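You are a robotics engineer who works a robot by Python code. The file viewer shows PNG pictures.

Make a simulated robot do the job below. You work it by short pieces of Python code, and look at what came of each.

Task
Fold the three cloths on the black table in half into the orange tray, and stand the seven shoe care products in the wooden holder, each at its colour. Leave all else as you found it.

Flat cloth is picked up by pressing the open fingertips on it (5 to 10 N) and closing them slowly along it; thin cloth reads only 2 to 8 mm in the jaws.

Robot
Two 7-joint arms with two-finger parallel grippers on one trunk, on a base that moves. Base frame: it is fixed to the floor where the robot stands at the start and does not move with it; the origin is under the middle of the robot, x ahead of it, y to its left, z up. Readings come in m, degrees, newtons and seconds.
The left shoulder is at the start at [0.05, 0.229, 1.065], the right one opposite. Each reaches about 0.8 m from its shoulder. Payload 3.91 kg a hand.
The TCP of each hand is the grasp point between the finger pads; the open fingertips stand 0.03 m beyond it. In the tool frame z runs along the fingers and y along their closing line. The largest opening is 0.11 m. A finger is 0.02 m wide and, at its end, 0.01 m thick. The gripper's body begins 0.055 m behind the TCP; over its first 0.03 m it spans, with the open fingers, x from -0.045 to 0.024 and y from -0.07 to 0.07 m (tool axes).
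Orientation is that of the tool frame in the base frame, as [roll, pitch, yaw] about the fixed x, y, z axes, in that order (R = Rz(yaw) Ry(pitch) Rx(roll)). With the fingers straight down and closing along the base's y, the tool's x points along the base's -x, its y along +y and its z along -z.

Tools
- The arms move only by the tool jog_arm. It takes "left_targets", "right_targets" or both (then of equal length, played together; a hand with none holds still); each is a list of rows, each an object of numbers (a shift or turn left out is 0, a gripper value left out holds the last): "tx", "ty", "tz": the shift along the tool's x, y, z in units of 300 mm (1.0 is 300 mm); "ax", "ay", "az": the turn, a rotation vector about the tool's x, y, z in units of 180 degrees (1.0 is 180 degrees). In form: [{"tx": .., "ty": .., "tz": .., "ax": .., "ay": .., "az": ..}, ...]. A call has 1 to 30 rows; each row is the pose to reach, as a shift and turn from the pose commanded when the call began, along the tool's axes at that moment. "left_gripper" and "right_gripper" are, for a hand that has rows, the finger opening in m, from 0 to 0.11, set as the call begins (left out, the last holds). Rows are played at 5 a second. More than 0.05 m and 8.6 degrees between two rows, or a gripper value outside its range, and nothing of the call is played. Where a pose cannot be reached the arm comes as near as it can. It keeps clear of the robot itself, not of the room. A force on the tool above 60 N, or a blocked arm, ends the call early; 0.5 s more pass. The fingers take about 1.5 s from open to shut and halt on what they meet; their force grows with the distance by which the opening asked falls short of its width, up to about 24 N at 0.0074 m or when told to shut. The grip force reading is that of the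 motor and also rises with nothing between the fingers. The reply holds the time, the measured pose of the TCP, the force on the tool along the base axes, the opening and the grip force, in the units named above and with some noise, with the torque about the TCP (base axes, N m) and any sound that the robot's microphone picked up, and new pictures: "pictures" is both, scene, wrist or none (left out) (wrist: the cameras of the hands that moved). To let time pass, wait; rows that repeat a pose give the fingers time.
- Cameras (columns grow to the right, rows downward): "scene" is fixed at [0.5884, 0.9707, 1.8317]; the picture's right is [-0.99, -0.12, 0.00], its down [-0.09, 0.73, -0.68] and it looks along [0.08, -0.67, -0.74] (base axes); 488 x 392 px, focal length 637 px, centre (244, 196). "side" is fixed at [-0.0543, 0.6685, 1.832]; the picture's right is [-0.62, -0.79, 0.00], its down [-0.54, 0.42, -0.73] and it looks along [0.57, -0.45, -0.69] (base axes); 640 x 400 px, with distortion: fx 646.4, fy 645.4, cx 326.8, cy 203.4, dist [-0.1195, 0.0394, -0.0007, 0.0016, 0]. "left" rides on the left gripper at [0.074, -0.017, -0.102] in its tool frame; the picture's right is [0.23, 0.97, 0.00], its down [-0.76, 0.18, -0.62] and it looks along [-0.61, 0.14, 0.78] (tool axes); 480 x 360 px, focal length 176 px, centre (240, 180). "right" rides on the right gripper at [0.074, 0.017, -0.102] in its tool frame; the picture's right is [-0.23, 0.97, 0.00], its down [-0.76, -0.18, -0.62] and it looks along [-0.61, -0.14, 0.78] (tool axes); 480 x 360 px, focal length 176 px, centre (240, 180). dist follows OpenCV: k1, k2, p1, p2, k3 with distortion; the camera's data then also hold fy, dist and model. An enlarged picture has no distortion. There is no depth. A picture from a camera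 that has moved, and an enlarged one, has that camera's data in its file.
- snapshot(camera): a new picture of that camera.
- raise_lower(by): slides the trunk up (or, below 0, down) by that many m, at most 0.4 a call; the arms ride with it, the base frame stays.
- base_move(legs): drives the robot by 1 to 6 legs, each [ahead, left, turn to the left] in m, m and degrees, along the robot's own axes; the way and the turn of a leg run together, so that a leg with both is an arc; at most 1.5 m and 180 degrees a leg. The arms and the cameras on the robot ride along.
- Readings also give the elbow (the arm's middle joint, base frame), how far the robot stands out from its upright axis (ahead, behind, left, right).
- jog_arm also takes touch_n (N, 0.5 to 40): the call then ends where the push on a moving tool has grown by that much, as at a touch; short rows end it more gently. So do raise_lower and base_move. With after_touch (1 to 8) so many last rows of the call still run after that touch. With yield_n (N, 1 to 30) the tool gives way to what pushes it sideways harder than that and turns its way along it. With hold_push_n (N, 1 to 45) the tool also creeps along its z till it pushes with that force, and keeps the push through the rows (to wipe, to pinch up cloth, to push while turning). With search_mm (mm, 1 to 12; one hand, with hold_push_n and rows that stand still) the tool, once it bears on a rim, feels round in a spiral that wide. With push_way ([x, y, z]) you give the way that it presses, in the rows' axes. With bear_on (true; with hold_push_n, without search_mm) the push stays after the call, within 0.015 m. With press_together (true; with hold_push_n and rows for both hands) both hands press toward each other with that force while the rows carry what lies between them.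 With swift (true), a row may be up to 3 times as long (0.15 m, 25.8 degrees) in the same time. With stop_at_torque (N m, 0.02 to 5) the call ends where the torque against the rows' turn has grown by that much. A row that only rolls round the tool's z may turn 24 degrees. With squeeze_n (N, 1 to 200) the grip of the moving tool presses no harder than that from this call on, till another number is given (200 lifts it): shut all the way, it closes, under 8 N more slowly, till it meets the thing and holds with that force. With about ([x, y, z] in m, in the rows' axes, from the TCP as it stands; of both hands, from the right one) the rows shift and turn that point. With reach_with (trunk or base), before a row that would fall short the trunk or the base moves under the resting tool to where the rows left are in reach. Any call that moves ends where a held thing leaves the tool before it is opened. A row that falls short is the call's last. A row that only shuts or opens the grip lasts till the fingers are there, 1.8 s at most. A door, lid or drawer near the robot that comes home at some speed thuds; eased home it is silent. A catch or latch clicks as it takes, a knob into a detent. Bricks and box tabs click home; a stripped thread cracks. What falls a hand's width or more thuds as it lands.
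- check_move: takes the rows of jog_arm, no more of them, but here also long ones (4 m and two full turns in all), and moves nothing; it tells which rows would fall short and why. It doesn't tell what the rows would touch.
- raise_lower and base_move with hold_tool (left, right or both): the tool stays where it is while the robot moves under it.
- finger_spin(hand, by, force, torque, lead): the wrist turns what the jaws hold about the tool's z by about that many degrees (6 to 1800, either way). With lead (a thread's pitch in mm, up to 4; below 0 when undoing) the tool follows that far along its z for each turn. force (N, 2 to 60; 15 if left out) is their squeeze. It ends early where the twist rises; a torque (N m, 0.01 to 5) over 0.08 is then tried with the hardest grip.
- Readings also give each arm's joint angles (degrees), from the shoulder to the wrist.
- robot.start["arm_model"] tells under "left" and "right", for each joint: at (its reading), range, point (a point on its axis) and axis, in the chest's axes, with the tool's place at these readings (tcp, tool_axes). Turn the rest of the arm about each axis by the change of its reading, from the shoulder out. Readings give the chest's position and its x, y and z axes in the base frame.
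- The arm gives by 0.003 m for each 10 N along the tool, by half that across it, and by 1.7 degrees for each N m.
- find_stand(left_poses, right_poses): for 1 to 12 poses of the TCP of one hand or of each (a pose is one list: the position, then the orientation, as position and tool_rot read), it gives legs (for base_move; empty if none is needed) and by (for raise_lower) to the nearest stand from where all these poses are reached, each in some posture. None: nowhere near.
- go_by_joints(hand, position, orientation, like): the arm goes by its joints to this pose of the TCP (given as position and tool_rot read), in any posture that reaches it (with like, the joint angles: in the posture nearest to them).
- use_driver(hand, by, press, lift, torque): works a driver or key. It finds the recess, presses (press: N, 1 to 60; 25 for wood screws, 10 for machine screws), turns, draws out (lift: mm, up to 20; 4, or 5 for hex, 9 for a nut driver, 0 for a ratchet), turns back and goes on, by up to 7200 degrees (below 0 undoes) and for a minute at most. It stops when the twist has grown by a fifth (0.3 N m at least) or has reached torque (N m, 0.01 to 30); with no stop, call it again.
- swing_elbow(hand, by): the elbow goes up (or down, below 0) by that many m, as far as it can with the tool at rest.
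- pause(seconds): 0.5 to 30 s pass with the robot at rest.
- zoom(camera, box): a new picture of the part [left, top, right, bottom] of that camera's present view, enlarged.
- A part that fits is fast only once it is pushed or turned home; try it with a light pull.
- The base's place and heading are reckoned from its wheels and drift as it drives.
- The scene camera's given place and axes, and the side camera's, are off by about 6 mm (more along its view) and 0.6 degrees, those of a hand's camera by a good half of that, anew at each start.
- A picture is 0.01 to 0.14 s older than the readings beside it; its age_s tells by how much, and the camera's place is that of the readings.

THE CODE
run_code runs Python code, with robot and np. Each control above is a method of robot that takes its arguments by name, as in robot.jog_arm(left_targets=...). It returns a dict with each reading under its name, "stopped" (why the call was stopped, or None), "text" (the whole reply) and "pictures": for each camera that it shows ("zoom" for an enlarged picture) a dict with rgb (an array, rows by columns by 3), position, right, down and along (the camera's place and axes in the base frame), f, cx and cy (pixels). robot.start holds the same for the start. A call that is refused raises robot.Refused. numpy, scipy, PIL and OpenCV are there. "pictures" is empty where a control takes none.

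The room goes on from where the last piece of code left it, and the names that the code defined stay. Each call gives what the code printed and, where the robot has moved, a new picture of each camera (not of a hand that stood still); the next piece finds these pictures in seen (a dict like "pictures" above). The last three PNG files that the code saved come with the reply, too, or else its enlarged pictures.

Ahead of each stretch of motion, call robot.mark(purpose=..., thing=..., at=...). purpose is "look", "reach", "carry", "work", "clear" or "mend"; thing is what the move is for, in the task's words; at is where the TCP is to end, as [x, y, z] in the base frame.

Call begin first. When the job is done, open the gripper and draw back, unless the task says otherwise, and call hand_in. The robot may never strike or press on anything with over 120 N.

Request:
begin()

```text
The code runs in /workdir/runs/start0.
clock: 0.0
left_position: [0.3855, 0.2681, 1.025]
left_tool_rot: [-179.9, 0.5, -180.0]
left_wrist_force: [0.0, 0.0, 0.0]
left_ft_torque: [0.0, 0.0, 0.0]
left_gripper_width: 0.11
left_finger_force: 0.0
left_joint angles: [129.5, 60.3, -108.6, 113.5, -66.5, 97.1, -128.5]
left_elbow: [0.1849, 0.4889, 1.168]
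right_position: [0.3988, -0.1131, 1.0707]
right_tool_rot: [179.6, 0.3, -179.9]
right_wrist_force: [0.0, 0.0, 0.0]
right_ft_torque: [0.0, 0.0, 0.0]
right_gripper_width: 0.11
right_finger_force: 0.1
right_joint angles: [122.4, 33.8, -93.8, 101.9, -60.7, 97.8, -110.7]
right_elbow: [0.277, -0.3849, 1.2082]
trunk travel left (down, up): [-0.285, 0.218]
robot x, y, heading: [0.0006, -0.0021, -0.1]
stands out: [0.44, 0.3, 0.56, 0.44]
chest position: [-0.0, 0.0, 1.065]
chest axes: [[1.0, 0.0, 0.0], [0.0, 1.0, 0.0], [0.0, 0.0, 1.0]]
at 0 s; pictures: scene, right, left, side
```

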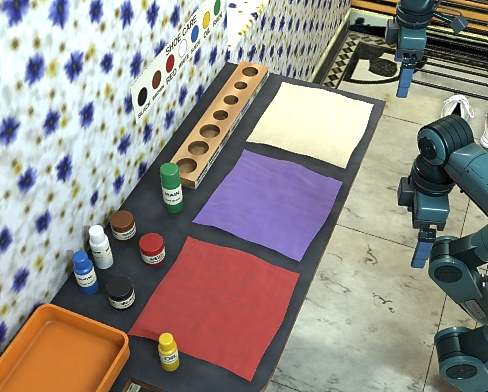

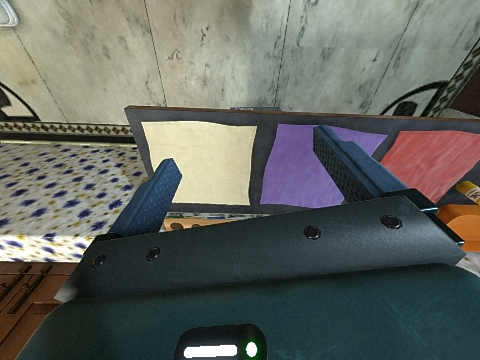

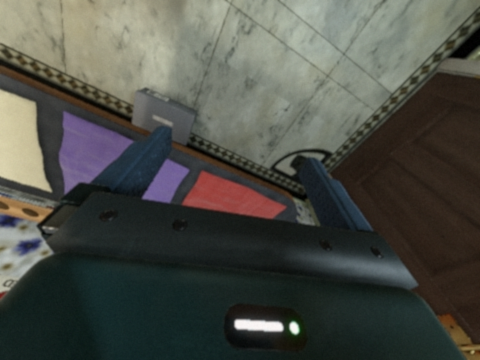

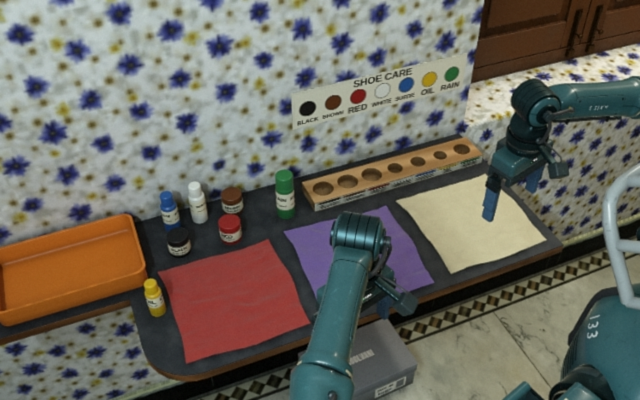

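```python
import json
print({k:(v if k not in('pictures',) else list(v.keys())) for k,v in robot.start.items() if k!='text'})
for k,p in robot.start['pictures'].items():
    print(k,{a:(b if a!='rgb' else b.shape) for a,b in p.items()})
from PIL import Image
import cv2
def save(name,p): Image.fromarray(p['rgb']).save(name)
Z={}
def zoom(cam,box,name):
    r=robot.zoom(camera=cam,box=box); p=r['pictures']['zoom']; Z[name]=p; save(name+'.png',p); 
    print(name,{a:(b if a!='rgb' else b.shape) for a,b in p.items()}); return p
zoom('side',[280,50,500,220],'s_holder')
zoom('side',[120,160,320,330],'s_prod')
zoom('scene',[110,0,300,200],'c_holder')
```

```text
{'stopped': None, 'clock': 0.0, 'left_position': [0.3855, 0.2681, 1.025], 'left_tool_rot': [-179.9, 0.5, -180.0], 'left_wrist_force': [0.0, 0.0, 0.0], 'left_ft_torque': [0.0, 0.0, 0.0], 'left_gripper_width': 0.11, 'left_finger_force': 0.0, 'left_joint angles': [129.5, 60.3, -108.6, 113.5, -66.5, 97.1, -128.5], 'left_elbow': [0.1849, 0.4889, 1.168], 'right_position': [0.3988, -0.1131, 1.0707], 'right_tool_rot': [179.6, 0.3, -179.9], 'right_wrist_force': [0.0, 0.0, 0.0], 'right_ft_torque': [0.0, 0.0, 0.0], 'right_gripper_width': 0.11, 'right_finger_force': 0.1, 'right_joint angles': [122.4, 33.8, -93.8, 101.9, -60.7, 97.8, -110.7], 'right_elbow': [0.277, -0.3849, 1.2082], 'trunk travel left (down, up)': [-0.285, 0.218], 'robot x, y, heading': [0.0006, -0.0021, -0.1], 'stands out': [0.44, 0.3, 0.56, 0.44], 'chest position': [-0.0, 0.0, 1.065], 'chest axes': [[1.0, 0.0, 0.0], [0.0, 1.0, 0.0], [0.0, 0.0, 1.0]], 'pictures': ['scene', 'right', 'left', 'side'], 'arm_model': {'left': {'at': [129.5, 60.35, -108.55, 113.5, -66.54, 97.11, -128.49], 'range': [[-66.0, 170.0], [-23.0, 147.0], [-147.0, 147.0], [2.0, 144.0], [-164.0, 164.0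], [-115.0, 115.0], [-172.0, 172.0]], 'point': [[0.05, 0.1646, 0.0], [0.05, 0.229, 0.0], [0.0855, 0.3098, 0.0293], [0.1851, 0.489, 0.1031], [0.258, 0.4267, 0.1236], [0.3837, 0.2682, 0.1501], [0.3841, 0.2681, 0.0951]], 'axis': [[0.0, -1.0, 0.0], [-0.636, 0.0, 0.7717], [-0.3818, -0.869, -0.3147], [0.3897, 0.1574, -0.9074], [-0.6163, 0.7767, -0.1299], [0.7829, 0.6221, 0.0054], [-0.0081, 0.0015, 1.0]], 'slides': [False, False, False, False, False, False, False], 'tcp': [0.3852, 0.2679, -0.0399], 'tool_axes': [[-1.0, 0.0002, -0.0081], [0.0003, 1.0, -0.0015], [0.0081, -0.0015, -1.0]]}, 'right': {'at': [122.44, 33.81, -93.84, 101.93, -60.74, 97.77, -110.75], 'range': [[-66.0, 170.0], [-23.0, 147.0], [-147.0, 147.0], [2.0, 144.0], [-164.0, 164.0], [-115.0, 115.0], [-172.0, 172.0]], 'point': [[0.05, -0.1646, 0.0], [0.05, -0.229, 0.0], [0.1152, -0.2807, 0.0414], [0.2775, -0.3849, 0.143], [0.3268, -0.3035, 0.1665], [0.3979, -0.1145, 0.1959], [0.3982, -0.1141, 0.1409]], 'axis': [[0.0, -1.0, 0.0], [0.5364, 0.0, -0.844], [0.7013, -0.5564, 0.4457], [-0.5037, 0.0557, 0.8621], [0.3487, 0.9261, 0.1439], [-0.9357, 0.3527, -0.0025], [0.0055, 0.0073, -1.0]], 'slides': [False, False, False, False, False, False, False], 'tcp': [0.3989, -0.1131, 0.0059], 'tool_axes': [[-1.0, -0.0016, -0.0055], [-0.0017, 1.0, 0.0073], [0.0055, 0.0073, -1.0]]}}}
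scene {'position': array([0.5884, 0.9707, 1.8317]), 'right': array([-0.9922, -0.1248,  0.    ]), 'down': array([-0.0918,  0.7298, -0.6775]), 'along': array([ 0.0846, -0.6722, -0.7355]), 'f': 637.2, 'cx': 244.0, 'cy': 196.0, 'age_s': 0.04, 'rgb': (392, 488, 3)}
right {'position': array([ 0.3249, -0.0965,  1.1725]), 'right': array([0.225 , 0.9743, 0.009 ]), 'down': array([ 0.7578, -0.1807,  0.627 ]), 'along': array([ 0.6125, -0.1343, -0.7789]), 'f': 175.8, 'cx': 240.0, 'cy': 180.0, 'age_s': 0.023, 'rgb': (360, 480, 3)}
left {'position': array([0.3108, 0.2507, 1.1264]), 'right': array([-0.2275,  0.9738, -0.0033]), 'down': array([0.7555, 0.1785, 0.6303]), 'along': array([ 0.6143,  0.1409, -0.7764]), 'f': 175.8, 'cx': 240.0, 'cy': 180.0, 'age_s': 0.038, 'rgb': (360, 480, 3)}
side {'position': array([-0.0543,  0.6685,  1.832 ]), 'right': array([-0.6195, -0.785 ,  0.    ]), 'down': array([-0.5383,  0.4248, -0.7279]), 'along': array([ 0.5714, -0.4509, -0.6857]), 'f': 646.4, 'cx': 326.8, 'cy': 203.4, 'fy': 645.4, 'dist': array([-0.1195,  0.0394, -0.0007,  0.0016,  0.    ]), 'model': 'radial', 'age_s': 0.04, 'rgb': (400, 640, 3)}
s_holder {'position': array([-0.0543,  0.6685,  1.832 ]), 'right': array([-0.6195, -0.785 ,  0.    ]), 'down': array([-0.5383,  0.4248, -0.7279]), 'along': array([ 0.5714, -0.4509, -0.6857]), 'f': 1487.0, 'cx': 172.4, 'cy': 358.1, 'age_s': 0.04, 'rgb': (397, 640, 3)}
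s_prod {'position': array([-0.0543,  0.6685,  1.832 ]), 'right': array([-0.6195, -0.785 ,  0.    ]), 'down': array([-0.5383,  0.4248, -0.7279]), 'along': array([ 0.5714, -0.4509, -0.6857]), 'f': 1481.0, 'cx': 569.1, 'cy': 100.7, 'age_s': 0.04, 'rgb': (397, 640, 3)}
c_holder {'position': array([0.5884, 0.9707, 1.8317]), 'right': array([-0.9922, -0.1248,  0.    ]), 'down': array([-0.0918,  0.7298, -0.6775]), 'along': array([ 0.0846, -0.6722, -0.7355]), 'f': 1248.8, 'cx': 320.4, 'cy': 384.2, 'age_s': 0.04, 'rgb': (392, 488, 3)}
at 0 s; pictures: s_holder.png, s_prod.png, c_holder.png
```

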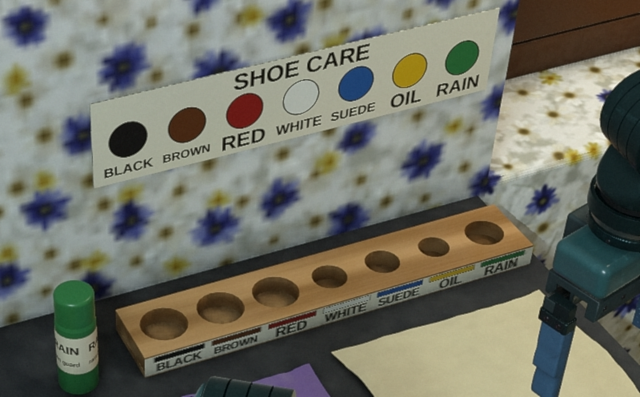

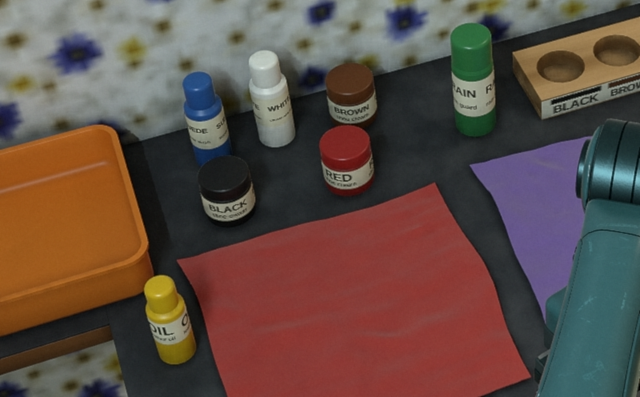

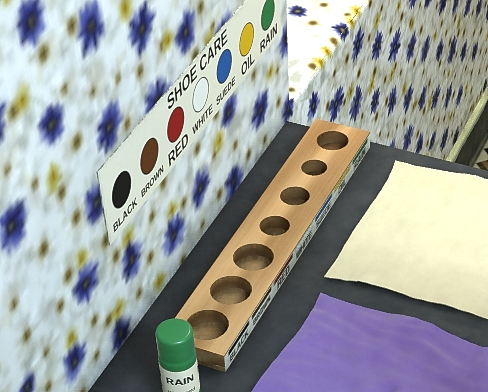

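```python
zoom('scene',[50,150,210,320],'c_prod')
zoom('scene',[0,280,200,392],'c_tray')
zoom('side',[0,190,200,350],'s_tray')
```

```text
c_prod {'position': array([0.5884, 0.9707, 1.8317]), 'right': array([-0.9922, -0.1248,  0.    ]), 'down': array([-0.0918,  0.7298, -0.6775]), 'along': array([ 0.0846, -0.6722, -0.7355]), 'f': 1469.2, 'cx': 506.9, 'cy': 106.1, 'age_s': 0.04, 'rgb': (392, 488, 3)}
c_tray {'position': array([0.5884, 0.9707, 1.8317]), 'right': array([-0.9922, -0.1248,  0.    ]), 'down': array([-0.0918,  0.7298, -0.6775]), 'along': array([ 0.0846, -0.6722, -0.7355]), 'f': 1554.7, 'cx': 595.4, 'cy': -86.2, 'age_s': 0.04, 'rgb': (392, 488, 3)}
s_tray {'position': array([-0.0543,  0.6685,  1.832 ]), 'right': array([-0.6195, -0.785 ,  0.    ]), 'down': array([-0.5383,  0.4248, -0.7279]), 'along': array([ 0.5714, -0.4509, -0.6857]), 'f': 1541.4, 'cx': 819.3, 'cy': 32.7, 'age_s': 0.04, 'rgb': (397, 640, 3)}
at 0 s; pictures: c_prod.png, c_tray.png, s_tray.png
```

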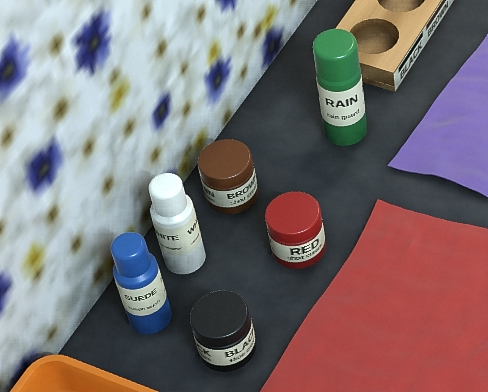

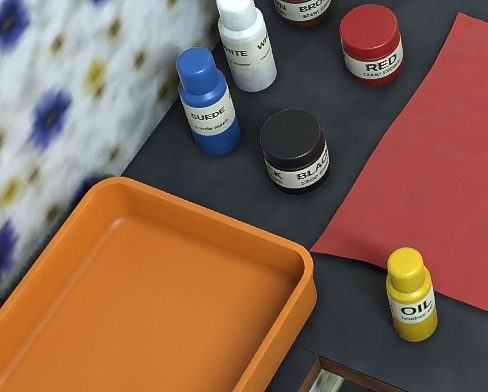

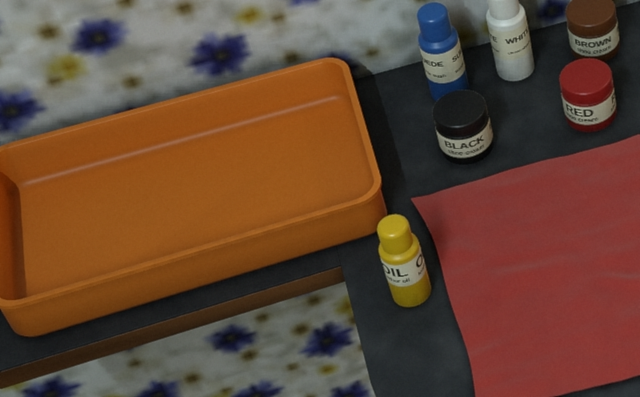

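```python
S0=robot.start['pictures']
def ray(p,u,v):
    if 'dist' in p:
        K=np.array([[p['f'],0,p['cx']],[0,p['fy'],p['cy']],[0,0,1]])
        x,y=cv2.undistortPoints(np.array([[[u,v]]],float),K,np.array(p['dist']))[0,0]
    else:
        x=(u-p['cx'])/p['f']; y=(v-p['cy'])/p['f']
    d=x*np.array(p['right'])+y*np.array(p['down'])+np.array(p['along'])
    return np.array(p['position'],float),d/np.linalg.norm(d)
def proj(p,X):
    X=np.atleast_2d(X)-np.array(p['position'])
    z=X@np.array(p['along']); x=X@np.array(p['right'])/z; y=X@np.array(p['down'])/z
    if 'dist' in p:
        k1,k2,p1,p2,k3=p['dist']; r2=x*x+y*y; g=1+k1*r2+k2*r2*r2+k3*r2**3
        x,y=x*g+2*p1*x*y+p2*(r2+2*x*x), y*g+p1*(r2+2*y*y)+2*p2*x*y
        return np.stack([p['f']*x+p['cx'],p['fy']*y+p['cy']],1)
    return np.stack([p['f']*x+p['cx'],p['f']*y+p['cy']],1)
def onz(p,u,v,z):
    o,d=ray(p,u,v); return o+d*(z-o[2])/d[2]
def tri(*obs):
    A=np.zeros((3,3));b=np.zeros(3);R=[]
    for p,u,v in obs:
        o,d=ray(p,u,v);M=np.eye(3)-np.outer(d,d);A+=M;b+=M@o;R.append((M,o))
    X=np.linalg.solve(A,b); return X,[round(1000*np.linalg.norm(M@(X-o)),1) for M,o in R]
np.set_printoptions(precision=4,suppress=True,linewidth=150)
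sc,sd=S0['scene'],S0['side']
pts={
'red_FL':((Z['c_tray'],311,250),(Z['s_tray'],412,198)),
'red_FR':((Z['c_prod'],378,200),(Z['s_prod'],435,183)),
'red_NL':((sc,250,381),(sd,185,362)),
'red_NR':((sc,300,274),(sd,310,324)),
'pur_FL':((Z['c_prod'],388,165),(Z['s_prod'],470,165)),
'pur_FR':((Z['c_holder'],321,294),(Z['s_holder'],311,364)),
'pur_NR':((sc,343,181),(sd,437,288)),
'cr_FL':((Z['c_holder'],324,277),(Z['s_holder'],331,352)),
'cr_NL':((sc,345,168),(sd,451,274)),
'cr_NR':((sc,374,105),(sd,547,239)),
'blk':((Z['c_prod'],220,316),(Z['s_prod'],224,174)),
'red':((Z['c_prod'],293,214),(Z['s_prod'],345,143)),
'brn':((Z['c_prod'],225,161),(Z['s_prod'],349,79)),
'wht':((Z['c_prod'],166,187),(Z['s_prod'],263,60)),
'blu':((Z['c_prod'],128,247),(Z['s_prod'],197,81)),
'oil':((Z['c_tray'],405,262),(Z['s_prod'],160,286)),
'grn':((Z['c_prod'],335,45),(Z['s_prod'],470,36)),
'h1':((Z['c_holder'],208,325),(Z['s_holder'],164,324)),
'h2':((Z['c_holder'],231,290),(Z['s_holder'],220,307)),
'h3':((Z['c_holder'],253,257),(Z['s_holder'],275,292)),
'h4':((Z['c_holder'],274.5,225.5),(Z['s_holder'],329,276.5)),
'h5':((Z['c_holder'],294.5,196),(Z['s_holder'],382,261.5)),
'h6':((Z['c_holder'],314,167.5),(Z['s_holder'],433.5,247)),
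'h7':((Z['c_holder'],333,140),(Z['s_holder'],484,233)),
'trayFR':((Z['c_tray'],107,179),(Z['s_tray'],340,60)),
'trayNR':((Z['c_tray'],310,255),(Z['s_tray'],378,190)),
}
P={}
for k,v in pts.items():
    P[k],e=tri(*v); print(k,P[k],e)
```

```text
red_FL [0.8779 0.3929 0.7856] [np.float64(4.9), np.float64(4.9)]
red_FR [0.8086 0.152  0.7879] [np.float64(4.2), np.float64(4.2)]
red_NL [0.6407 0.4594 0.789 ] [np.float64(4.8), np.float64(4.8)]
red_NR [0.5688 0.217  0.7848] [np.float64(5.1), np.float64(5.1)]
pur_FL [0.8065 0.1115 0.7894] [np.float64(4.6), np.float64(4.6)]
pur_FR [ 0.7253 -0.1287  0.7863] [np.float64(3.3), np.float64(3.3)]
pur_NR [ 0.4864 -0.0594  0.7731] [np.float64(9.6), np.float64(9.6)]
cr_FL [ 0.7248 -0.1561  0.7884] [np.float64(4.0), np.float64(4.0)]
cr_NL [ 0.4854 -0.0965  0.7853] [np.float64(4.7), np.float64(4.7)]
cr_NR [ 0.4171 -0.3359  0.7889] [np.float64(1.7), np.float64(1.7)]
blk [0.9048 0.3222 0.8316] [np.float64(4.2), np.float64(4.2)]
red [0.8691 0.2115 0.8322] [np.float64(4.3), np.float64(4.3)]
brn [0.9423 0.1611 0.8339] [np.float64(4.0), np.float64(4.0)]
wht [0.965  0.2377 0.886 ] [np.float64(4.2), np.float64(4.2)]
blu [0.978  0.3015 0.8854] [np.float64(4.1), np.float64(4.1)]
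oil [0.7876 0.4397 0.8679] [np.float64(4.8), np.float64(4.8)]
grn [0.8554 0.0708 0.9012] [np.float64(3.9), np.float64(3.9)]
h1 [ 0.8446 -0.0315  0.8125] [np.float64(4.3), np.float64(4.3)]
h2 [ 0.8284 -0.0926  0.8133] [np.float64(4.0), np.float64(4.0)]
h3 [ 0.8119 -0.1542  0.8126] [np.float64(4.4), np.float64(4.4)]
h4 [ 0.7946 -0.2152  0.8134] [np.float64(4.3), np.float64(4.3)]
h5 [ 0.7781 -0.2774  0.8127] [np.float64(4.1), np.float64(4.1)]
h6 [ 0.7607 -0.3381  0.8134] [np.float64(4.2), np.float64(4.2)]
h7 [ 0.7427 -0.3982  0.8149] [np.float64(4.5), np.float64(4.5)]
trayFR [1.0331 0.378  0.8301] [np.float64(5.3), np.float64(5.3)]
trayNR [0.8647 0.4227 0.8305] [np.float64(5.5), np.float64(5.5)]
at 0 s; pictures: none, as the robot has not moved
```

```python
th=np.radians(-15.5)
U=np.array([np.cos(th),np.sin(th),0]);V=np.array([-np.sin(th),np.cos(th),0]);W=np.array([0,0,1.])
def T2B(u,v,z): return u*U+v*V+z*W
def B2T(X): X=np.array(X);return np.array([X@U,X@V,X[2]])
for k in P: print(k,B2T(P[k]))
def ortho(p,z,ur,vr,res=0.001,grid=0.05):
    us=np.arange(ur[1],ur[0],-res);vs=np.arange(vr[1],vr[0],-res)
    uu,vv=np.meshgrid(us,vs,indexing='ij')
    X=uu.reshape(-1,1)*U+vv.reshape(-1,1)*V+z*W
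    px=proj(p,X).astype(np.float32)
    zz=(X-np.array(p['position']))@np.array(p['along']); px[zz<=0.01]=-10
    im=cv2.remap(p['rgb'],px[:,0].reshape(uu.shape),px[:,1].reshape(uu.shape),cv2.INTER_CUBIC)
    im=np.ascontiguousarray(im)
    if grid:
        ov=im.copy()
        for g in np.arange(np.ceil(ur[0]/grid)*grid,ur[1],grid):
            r=int(round((ur[1]-g)/res));cv2.line(ov,(0,r),(im.shape[1],r),(0,255,255),1);cv2.putText(im,'%.2f'%g,(2,r-2),0,0.35,(0,255,0),1)
        for g in np.arange(np.ceil(vr[0]/grid)*grid,vr[1],grid):
            c=int(round((vr[1]-g)/res));cv2.line(ov,(c,0),(c,im.shape[0]),(0,255,255),1);cv2.putText(im,'%.2f'%g,(c+2,10),0,0.35,(0,255,0),1)
        im=cv2.addWeighted(im,0.7,ov,0.3,0)
    return im
Image.fromarray(ortho(sd,0.785,(0.35,1.0),(-0.35,1.05),0.001,0.1)).save('o1.png')
Image.fromarray(ortho(sc,0.785,(0.35,1.0),(-0.35,1.05),0.001,0.1)).save('o2.png')
a=ortho(sd,0.0,(-0.4,1.0),(-0.8,1.4),0.004,0.2);b=ortho(sc,0.0,(-0.4,1.0),(-0.8,1.4),0.004,0.2)
c=ortho(S0['left'],0.0,(-0.4,1.0),(-0.8,1.4),0.004,0.2);d=ortho(S0['right'],0.0,(-0.4,1.0),(-0.8,1.4),0.004,0.2)
Image.fromarray(np.vstack([np.hstack([a,b]),np.hstack([c,d])])).save('o3.png')
```

```text
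red_FL [0.741  0.6132 0.7856]
red_FR [0.7385 0.3626 0.7879]
red_NL [0.4947 0.614  0.789 ]
red_NR [0.4902 0.3611 0.7848]
pur_FL [0.7474 0.323  0.7894]
pur_FR [0.7333 0.0698 0.7863]
pur_NR [0.4846 0.0727 0.7731]
cr_FL [0.7402 0.0433 0.7884]
cr_NL [0.4935 0.0367 0.7853]
cr_NR [ 0.4917 -0.2122  0.7889]
blk [0.7858 0.5523 0.8316]
red [0.781  0.4361 0.8322]
brn [0.865  0.4071 0.8339]
wht [0.8664 0.4869 0.886 ]
blu [0.8619 0.5519 0.8854]
oil [0.6415 0.6342 0.8679]
grn [0.8054 0.2968 0.9012]
h1 [0.8223 0.1954 0.8125]
h2 [0.823  0.1321 0.8133]
h3 [0.8236 0.0684 0.8126]
h4 [0.8232 0.005  0.8134]
h5 [ 0.824  -0.0594  0.8127]
h6 [ 0.8234 -0.1225  0.8134]
h7 [ 0.8221 -0.1852  0.8149]
trayFR [0.8945 0.6403 0.8301]
trayNR [0.7203 0.6384 0.8305]
at 0 s; pictures: o1.png, o2.png, o3.png
```

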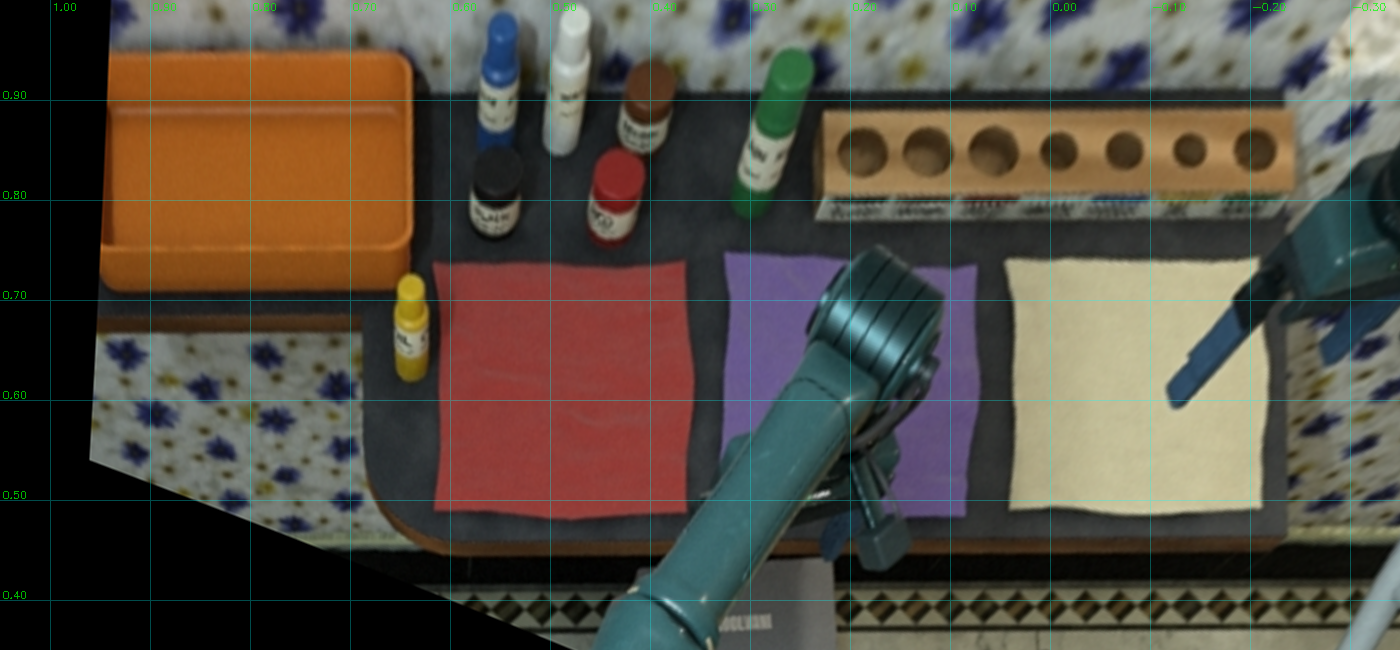

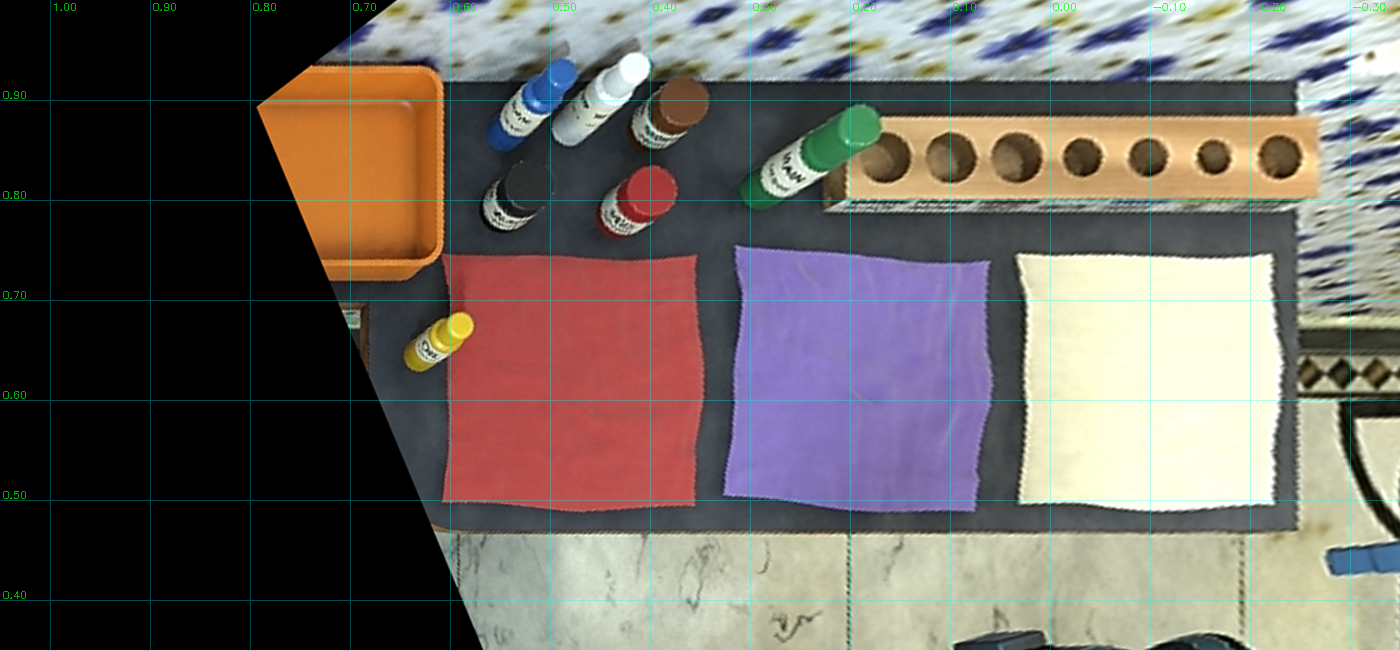

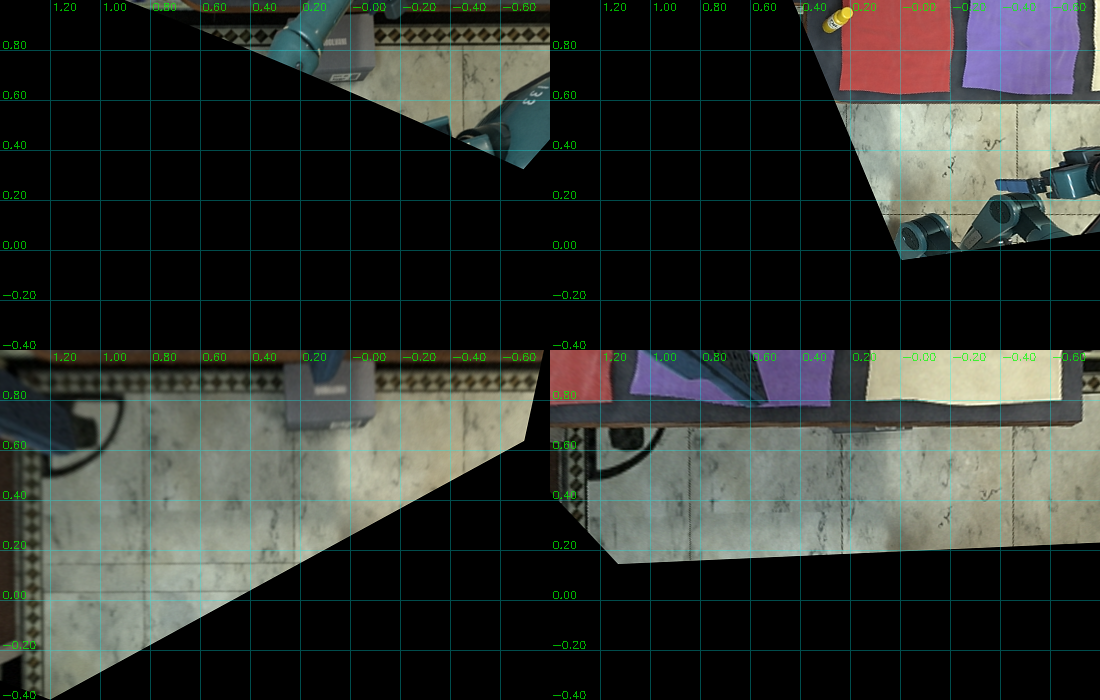

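```python
zoom('left',[240,0,480,240],'l_door')
zoom('right',[280,60,480,260],'r_left')
a=ortho(S0['left'],0.0,(-0.8,1.2),(-0.4,2.0),0.003,0.2)
Image.fromarray(a).save('o3.png')
```

```text
l_door {'position': array([0.3108, 0.2507, 1.1264]), 'right': array([-0.2275,  0.9738, -0.0033]), 'down': array([0.7555, 0.1785, 0.6303]), 'along': array([ 0.6143,  0.1409, -0.7764]), 'f': 263.7, 'cx': 120.0, 'cy': 270.0, 'age_s': 0.038, 'rgb': (360, 480, 3)}
r_left {'position': array([ 0.3249, -0.0965,  1.1725]), 'right': array([0.225 , 0.9743, 0.009 ]), 'down': array([ 0.7578, -0.1807,  0.627 ]), 'along': array([ 0.6125, -0.1343, -0.7789]), 'f': 316.4, 'cx': 48.0, 'cy': 216.0, 'age_s': 0.023, 'rgb': (360, 480, 3)}
at 0 s; pictures: l_door.png, r_left.png, o3.png
```

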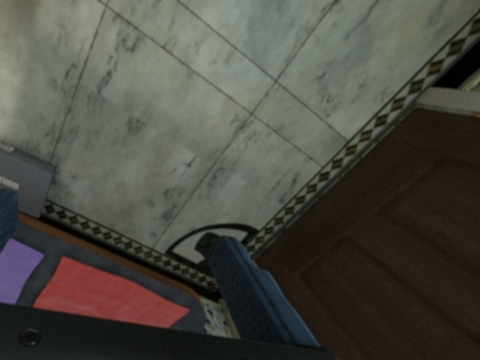

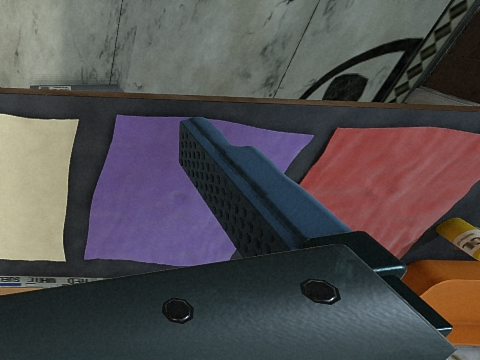

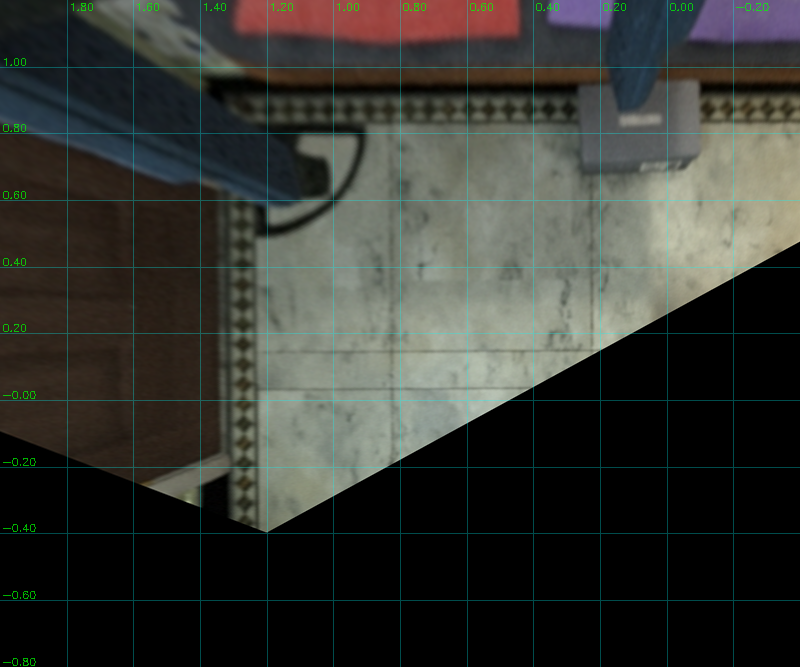

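```python
zoom('side',[420,160,640,400],'s_body')
zoom('scene',[340,0,488,130],'c_rh')
zoom('scene',[330,100,488,300],'c_lh')
for z in (0.3,0.6,0.8,1.0,1.1): print(z,onz(sd,568,345,z),onz(sd,600,292,z))
from scipy.spatial.transform import Rotation as Rot
from scipy.optimize import least_squares
AM=robot.start['arm_model']
def fk(h,q):
    m=AM[h];R=np.eye(3);t=np.zeros(3);pts=[]
    for i in range(7):
        a=np.array(m['axis'][i]);a=a/np.linalg.norm(a);p=np.array(m['point'][i])
        pts.append(R@p+t)
        Ri=Rot.from_rotvec(a*np.radians(q[i]-m['at'][i])).as_matrix()
        t=t+R@(p-Ri@p);R=R@Ri
    return R@np.array(m['tcp'])+t,R@np.array(m['tool_axes']).T,np.array(pts)
for h in('left','right'):
    p,R,pt=fk(h,AM[h]['at']);print(p,R,Rot.from_euler('xyz',robot.start[h+'_tool_rot'],degrees=True).as_matrix())
    p,R,pt=fk(h,[0,0,0,0,0,0,0]);print(p,R,pt)
```

```text
s_body {'position': array([-0.0543,  0.6685,  1.832 ]), 'right': array([-0.6195, -0.785 ,  0.    ]), 'down': array([-0.5383,  0.4248, -0.7279]), 'along': array([ 0.5714, -0.4509, -0.6857]), 'f': 1030.3, 'cx': 92.2, 'cy': 70.9, 'age_s': 0.04, 'rgb': (397, 640, 3)}
c_rh {'position': array([0.5884, 0.9707, 1.8317]), 'right': array([-0.9922, -0.1248,  0.    ]), 'down': array([-0.0918,  0.7298, -0.6775]), 'along': array([ 0.0846, -0.6722, -0.7355]), 'f': 1921.3, 'cx': -247.8, 'cy': 591.0, 'age_s': 0.04, 'rgb': (392, 488, 3)}
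c_lh {'position': array([0.5884, 0.9707, 1.8317]), 'right': array([-0.9922, -0.1248,  0.    ]), 'down': array([-0.0918,  0.7298, -0.6775]), 'along': array([ 0.0846, -0.6722, -0.7355]), 'f': 1248.8, 'cx': 9.8, 'cy': 188.2, 'age_s': 0.04, 'rgb': (392, 488, 3)}
0.3 [ 0.3333 -0.5128  0.3   ] [ 0.3896 -0.7511  0.3   ]
0.6 [ 0.2574 -0.2815  0.6   ] [ 0.3027 -0.4731  0.6   ]
0.8 [ 0.2068 -0.1272  0.8   ] [ 0.2447 -0.2878  0.8   ]
1.0 [0.1562 0.027  1.    ] [ 0.1868 -0.1024  1.    ]
1.1 [0.1309 0.1041 1.1   ] [ 0.1578 -0.0098  1.1   ]
[ 0.3852  0.2679 -0.0399] [[-1.      0.0003  0.0081]
 [ 0.0002  1.     -0.0015]
 [-0.0081 -0.0015 -1.    ]] [[-1.      0.      0.0087]
 [-0.      1.     -0.0017]
 [-0.0087 -0.0017 -1.    ]]
[ 0.0499  0.2289 -0.8   ] [[-1.     -0.0002 -0.0001]
 [-0.0002  1.     -0.0001]
 [ 0.0001 -0.0001 -1.    ]] [[ 0.05    0.1646  0.    ]
 [ 0.05    0.229   0.    ]
 [ 0.05    0.229  -0.093 ]
 [ 0.07    0.2289 -0.31  ]
 [ 0.0499  0.2289 -0.406 ]
 [ 0.0499  0.2289 -0.61  ]
 [ 0.0499  0.2289 -0.665 ]]
[ 0.3989 -0.1131  0.0059] [[-1.     -0.0017  0.0055]
 [-0.0016  1.      0.0073]
 [-0.0055  0.0073 -1.    ]] [[-1.     -0.0018  0.0052]
 [-0.0017  1.      0.007 ]
 [-0.0052  0.007  -1.    ]]
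[ 0.0498 -0.229  -0.8   ] [[-1.     -0.     -0.0001]
 [ 0.0001  1.      0.0001]
 [ 0.0002  0.0001 -1.    ]] [[ 0.05   -0.1646  0.    ]
 [ 0.05   -0.229   0.    ]
 [ 0.05   -0.229  -0.0929]
 [ 0.0699 -0.229  -0.31  ]
 [ 0.0499 -0.229  -0.406 ]
 [ 0.0498 -0.229  -0.61  ]
 [ 0.0498 -0.229  -0.665 ]]
at 0 s; pictures: s_body.png, c_rh.png, c_lh.png
```

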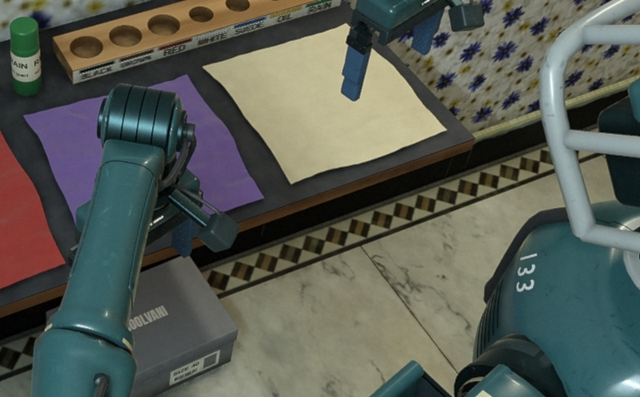

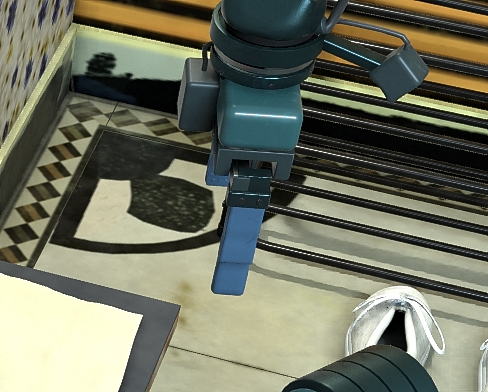

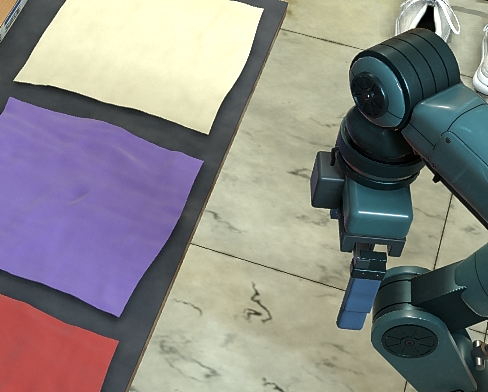

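```python
print('shoe',B2T(onz(sc,457,120,0.03)),B2T(onz(sc,457,96,0.06)),B2T(onz(sc,440,85,0.1)))
RT=np.stack([U,V,W],1)  # table->base
def Rtool(yaw,tilt_u=0.,tilt_v=0.):
    """table frame. yaw: heading (deg from +u toward +v) of the tool's x (camera side); tilt_u: fingers lean toward +u"""
    c,s=np.cos(np.radians(yaw)),np.sin(np.radians(yaw))
    x=np.array([c,s,0]);z=np.array([0,0,-1.]);y=np.cross(z,x)
    R=np.stack([x,y,z],1)
    return Rot.from_rotvec([np.radians(tilt_v),0,0]).as_matrix()@Rot.from_rotvec([0,-np.radians(tilt_u),0]).as_matrix()@R
def ik(h,p,R,q0,w=0.002):
    rg=np.array(AM[h]['range']);q0=np.clip(q0,rg[:,0]+.1,rg[:,1]-.1)
    def f(q):
        pp,RR,pt=fk(h,q)
        return np.r_[(pp-p)*10,Rot.from_matrix(RR@R.T).as_rotvec()*2,w*np.radians(q-q0)]
    s=least_squares(f,q0,bounds=(rg[:,0],rg[:,1]))
    pp,RR,pt=fk(h,s.x)
    return s.x,np.linalg.norm(pp-p),np.degrees(np.linalg.norm(Rot.from_matrix(RR@R.T).as_rotvec())),pt[3]
def test(h,stand,p,R,q0):
    q,e,a,el=ik(h,np.array(p)-np.array(stand),R,np.array(q0,float))
    print(h,p,np.round(q),round(e*1000,1),round(a,1),'elbow',el+np.array(stand));return q
for cz in (1.065,1.15):
  print('chest',cz)
  for h,s,j7 in(('left',1,115),('right',-1,-60)):
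    q=np.array(AM[h]['at']);q[6]=j7
    q=test(h,(0.19,-0.02,cz),(0.617,-0.085+s*0.1,0.815),Rtool(90),q)
    q=test(h,(0.19,-0.02,cz),(0.617,-0.085+s*0.1,1.05),Rtool(90,10),q)
    q=test(h,(0.19,0.73,cz),(0.847,0.79+s*0.1,1.0),Rtool(90,25),q)
    q=test(h,(0.19,0.73,cz),(0.847,0.79+s*0.1,0.94),Rtool(90,25),q)
    q=test(h,(0.19,0.73,cz),(0.757,0.79+s*0.1,0.833),Rtool(90,10),q)
```

```text
shoe [ 0.2705 -1.2051  0.03  ] [ 0.2997 -1.3304  0.06  ] [ 0.3825 -1.3246  0.1   ]
chest 1.065
left (0.617, 0.015, 0.815) [ 100.   18. -113.   99.  -83.   69.  168.] 0.0 0.0 elbow [0.5377 0.2855 1.1096]
left (0.617, 0.015, 1.05) [123.  21. -98.  98. -69.  88. 165.] 0.0 0.0 elbow [0.4905 0.3005 1.2243]
left (0.847, 0.89, 1.0) [ 110.   22. -107.   63.  -85.   71.  130.] 0.0 0.0 elbow [0.5179 1.0584 1.1619]
left (0.847, 0.89, 0.94) [ 106.   23. -110.   66.  -88.   65.  134.] 0.0 0.0 elbow [0.5231 1.0644 1.1374]
left (0.757, 0.89, 0.833) [ 100.   29. -114.   81.  -86.   66.  141.] 0.0 0.0 elbow [0.5179 1.0918 1.105 ]
right (0.617, -0.185, 0.815) [  98.   41. -112.  109.  -89.   73.  -24.] 0.0 0.0 elbow [ 0.4836 -0.4397  1.0932]
right (0.617, -0.185, 1.05) [122.  43. -97. 108. -72.  93. -25.] 0.0 0.0 elbow [ 0.4441 -0.447   1.1902]
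right (0.847, 0.6900000000000001, 1.0) [ 108.    5. -104.   50.  -86.   74.  -44.] 0.0 0.0 elbow [0.5376 0.4961 1.154 ]
right (0.847, 0.6900000000000001, 0.94) [ 103.    6. -106.   54.  -90.   69.  -40.] 0.0 0.0 elbow [0.5439 0.4887 1.1285]
right (0.757, 0.6900000000000001, 0.833) [  96.   11. -110.   70.  -86.   70.  -31.] 0.0 0.0 elbow [0.5465 0.4584 1.0929]
chest 1.15
left (0.617, 0.015, 0.815) [  88.   16. -115.   93.  -93.   65.  168.] 0.0 0.0 elbow [0.5427 0.2765 1.1335]
left (0.617, 0.015, 1.05) [ 113.   22. -100.  105.  -79.   82.  171.] 0.0 0.0 elbow [0.5128 0.306  1.2625]
left (0.847, 0.89, 1.0) [ 102.   24. -108.   67.  -92.   64.  135.] 0.0 0.0 elbow [0.526  1.0673 1.2043]
left (0.847, 0.89, 0.94) [  97.   23. -110.   66.  -96.   59.  138.] 0.0 0.0 elbow [0.5308 1.0649 1.1765]
left (0.757, 0.89, 0.833) [  89.   27. -114.   76.  -93.   60.  142.] 0.0 0.0 elbow [0.5249 1.0821 1.1378]
right (0.617, -0.185, 0.815) [  87.   39. -114.  104.  -98.   66.  -23.] 0.0 0.0 elbow [ 0.4929 -0.4284  1.1306]
right (0.617, -0.185, 1.05) [ 112.   46. -100.  115.  -82.   86.  -21.] 0.0 0.0 elbow [ 0.4549 -0.4566  1.235 ]
right (0.847, 0.6900000000000001, 1.0) [  99.    6. -104.   55.  -94.   68.  -39.] 0.0 0.0 elbow [0.5471 0.4858 1.1947]
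right (0.847, 0.6900000000000001, 0.94) [  94.    6. -107.   54.  -97.   63.  -37.] 0.0 0.0 elbow [0.55   0.4882 1.1649]
right (0.757, 0.6900000000000001, 0.833) [  86.    9. -110.   65.  -94.   65.  -31.] 0.0 0.0 elbow [0.5476 0.4685 1.1214]
at 0 s; pictures: none, as the robot has not moved
```

```python
def ony(p,u,v,y):
    o,d=ray(p,u,v); return o+d*(y-o[1])/d[1]
tcp=np.array(robot.start['right_position'])
for n,(u,v,dy) in dict(tipL=(212,293,.065),tipR=(245,296,.065),cam=(428,70,.025),camlow=(395,100,.035),camtop=(408,44,0.0),box=(179,128,.025),boxtop=(183,62,-0.0),ringL=(211,45,0),ringR=(325,50,0),railL=(218,178,.06),railR=(291,182,.06)).items():
    print(n,ony(Z['c_rh'],u,v,tcp[1]+dy)-tcp)
st={k:v for k,v in robot.start.items()}
def pose(h,r=None):
    r=r or st
    return np.array(r[h+'_position']),Rot.from_euler('xyz',r[h+'_tool_rot'],degrees=True).as_matrix()
def row(p0,R0,p,R):
    t=R0.T@(p-p0)/0.3;a=Rot.from_matrix(R0.T@R).as_rotvec()/np.pi
    return dict(tx=float(t[0]),ty=float(t[1]),tz=float(t[2]),ax=float(a[0]),ay=float(a[1]),az=float(a[2]))
for sp,b in((0.22,0),(0.22,4),(0.21,8),(0.2,12)):
    pl,Rl=pose('left');pr,Rr=pose('right')
    L=[row(pl,Rl,np.array([0.43,0.19,1.0]),Rtool(-90,0,-b)),row(pl,Rl,np.array([0.43,sp/2+0.03*np.sin(np.radians(b)),1.0]),Rtool(-90,0,-b))]
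    Rw=[row(pr,Rr,np.array([0.43,-0.19,1.0]),Rtool(90,0,b)),row(pr,Rr,np.array([0.43,-sp/2-0.03*np.sin(np.radians(b)),1.0]),Rtool(90,0,b))]
    print(sp,b,Rtool(-90,0,-b)[:,2],robot.check_move(left_targets=L,right_targets=Rw)['text'])
```

```text
tipL [ 0.0164  0.065  -0.0268]
tipR [-0.0049  0.065  -0.0272]
cam [-0.0878  0.025   0.1218]
camlow [-0.0712  0.035   0.106 ]
camtop [-0.0782 -0.      0.1236]
box [0.0522 0.025  0.0692]
boxtop [ 0.0542 -0.      0.1008]
ringL [ 0.0391 -0.      0.1139]
ringR [-0.03   -0.      0.1157]
railL [0.0273 0.06   0.0582]
railR [-0.0171  0.06    0.0592]
0.22 0 [ 0.  0. -1.] every row is in reach
0.22 4 [ 0.     -0.0698 -0.9976] every row is in reach
0.21 8 [ 0.     -0.1392 -0.9903] every row is in reach
0.2 12 [ 0.     -0.2079 -0.9781] every row is in reach
at 0 s; pictures: scene, side
```

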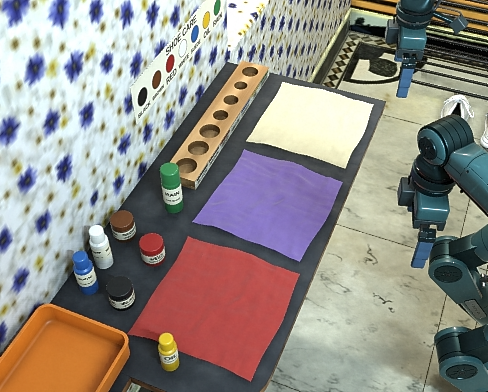

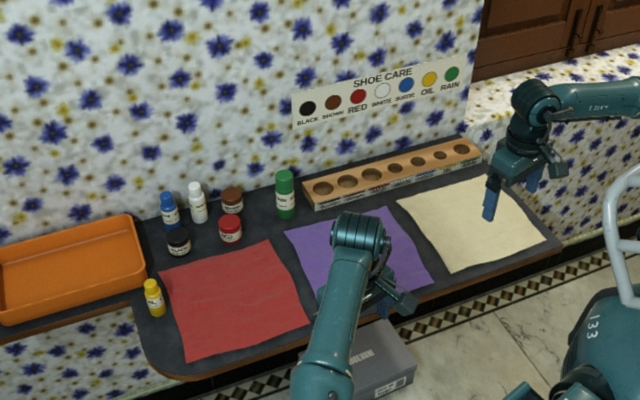

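```python
for sp,b in((0.215,0),(0.21,0),(0.205,0),(0.2,0),(0.19,0),(0.2,4),(0.17,0)):
    pl,Rl=pose('left');pr,Rr=pose('right')
    L=[row(pl,Rl,np.array([0.43,0.19,1.0]),Rtool(-90,0,-b)),row(pl,Rl,np.array([0.43,sp/2+0.03*np.sin(np.radians(b)),1.0]),Rtool(-90,0,-b))]
    Rw=[row(pr,Rr,np.array([0.43,-0.19,1.0]),Rtool(90,0,b)),row(pr,Rr,np.array([0.43,-sp/2-0.03*np.sin(np.radians(b)),1.0]),Rtool(90,0,b))]
    r=robot.check_move(left_targets=L,right_targets=Rw)
    print(sp,b,r['text'])
print(r.keys())
```

```text
0.215 0 every row is in reach
0.21 0 every row is in reach
0.205 0 every row is in reach
0.2 0 every row is in reach
0.19 0 every row is in reach
0.2 4 every row is in reach
0.17 0 every row is in reach
dict_keys(['stopped', 'text', 'every row is in reach', 'pictures'])
at 0 s; pictures: scene, side
```

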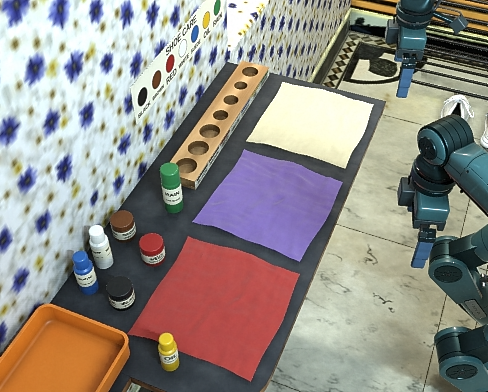

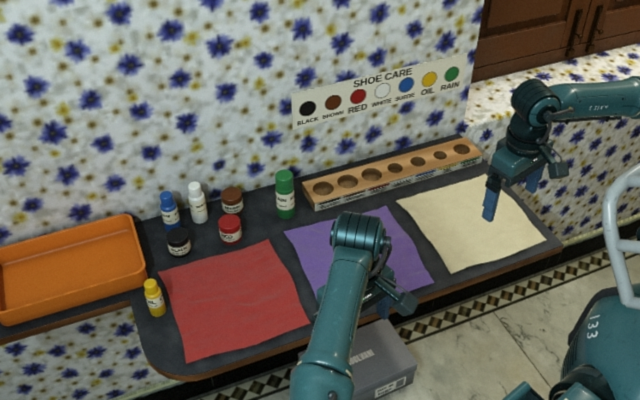

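```python
PICS=[]  # (tag, cam, picture, readings)
def keep(tag,r):
    for c,p in r.get('pictures',{}).items():
        PICS.append((tag,c,p,{k:v for k,v in r.items() if k not in('pictures','text')}))
for c,p in S0.items(): PICS.append(('start',c,p,{k:v for k,v in robot.start.items() if k not in('pictures','text')}))
def upd(r,tag=None,show=True):
    global st
    st=dict(st);st.update({k:v for k,v in r.items() if k not in('pictures',)})
    if tag: keep(tag,r)
    if show:
        print('t',r.get('clock'),'stopped',r.get('stopped'),'base',r.get('robot x, y, heading'),'chest z',r.get('chest position',[0,0,0])[2],'out',r.get('stands out'))
        for h in('left','right'):
            p,R=pose(h);Rt=RT.T@R
            print(' ',h,B2T(p),'x',Rt[:,0].round(3),'z',Rt[:,2].round(3),'F',B2T(st[h+'_wrist_force']).round(1),'w',st[h+'_gripper_width'],st[h+'_finger_force'],'q',st[h+'_joint angles'])
    return r
def leg_to(u,v,head=-15.5):
    x,y,hd=st['robot x, y, heading'];d=T2B(u,v,0)[:2]-np.array([x,y]);a=np.radians(hd)
    d=np.array([[np.cos(a),np.sin(a)],[-np.sin(a),np.cos(a)]])@d
    t=np.radians(head-hd)
    if abs(t)>1e-4:
        M=np.array([[np.sin(t),-(1-np.cos(t))],[1-np.cos(t),np.sin(t)]])/t;d=np.linalg.solve(M,d)
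    return [float(d[0]),float(d[1]),float(head-hd)]
lg=leg_to(0.19,-0.05);print(lg)
robot.mark(purpose='reach',thing='cream cloth',at=[float(a) for a in T2B(0.617,-0.2,0.815)])
r=upd(robot.base_move(legs=[lg]),'drive1');print(r['text'])
```

```text
[0.18125314993301742, -0.07322761962127668, -15.4]
t 1.8 stopped None base [0.1687, -0.0952, -15.6] chest z 1.065 out [0.45, 0.3, 0.56, 0.44]
  left [0.5721 0.2204 1.0253] x [-1.     0.    -0.007] z [ 0.007 -0.002 -1.   ] F [ 0.2 -0.   0. ] w 0.11 0.1 q [129.5, 60.3, -108.6, 113.5, -66.5, 97.1, -128.5]
  right [ 0.5862 -0.1604  1.0707] x [-1.    -0.002 -0.005] z [ 0.005  0.007 -1.   ] F [-0.  -0.3  0. ] w 0.11 0.0 q [122.4, 33.8, -93.8, 101.9, -60.7, 97.8, -110.7]
clock: 1.8
left_position: [0.6102, 0.0595, 1.0253]
left_tool_rot: [-179.9, 0.4, 164.5]
left_wrist_force: [0.2, -0.1, 0.0]
left_ft_torque: [0.0, 0.02, 0.0]
left_gripper_width: 0.11
left_finger_force: 0.1
left_joint angles: [129.5, 60.3, -108.6, 113.5, -66.5, 97.1, -128.5]
left_elbow: [0.4759, 0.326, 1.168]
right_position: [0.522, -0.3112, 1.0707]
right_tool_rot: [179.6, 0.3, 164.6]
right_wrist_force: [-0.1, -0.3, 0.0]
right_ft_torque: [0.05, -0.01, 0.0]
right_gripper_width: 0.11
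right_finger_force: 0.0
right_joint angles: [122.4, 33.8, -93.8, 101.9, -60.7, 97.8, -110.7]
right_elbow: [0.3319, -0.5409, 1.208]
trunk travel left (down, up): [-0.285, 0.218]
robot x, y, heading: [0.1687, -0.0952, -15.6]
stands out: [0.45, 0.3, 0.56, 0.44]
chest position: [0.1675, -0.096, 1.065]
chest axes: [[0.9639, -0.2664, -0.0003], [0.2664, 0.9639, 0.0003], [0.0002, -0.0003, 1.0]]
at 2 s; pictures: scene, right, left, side
```

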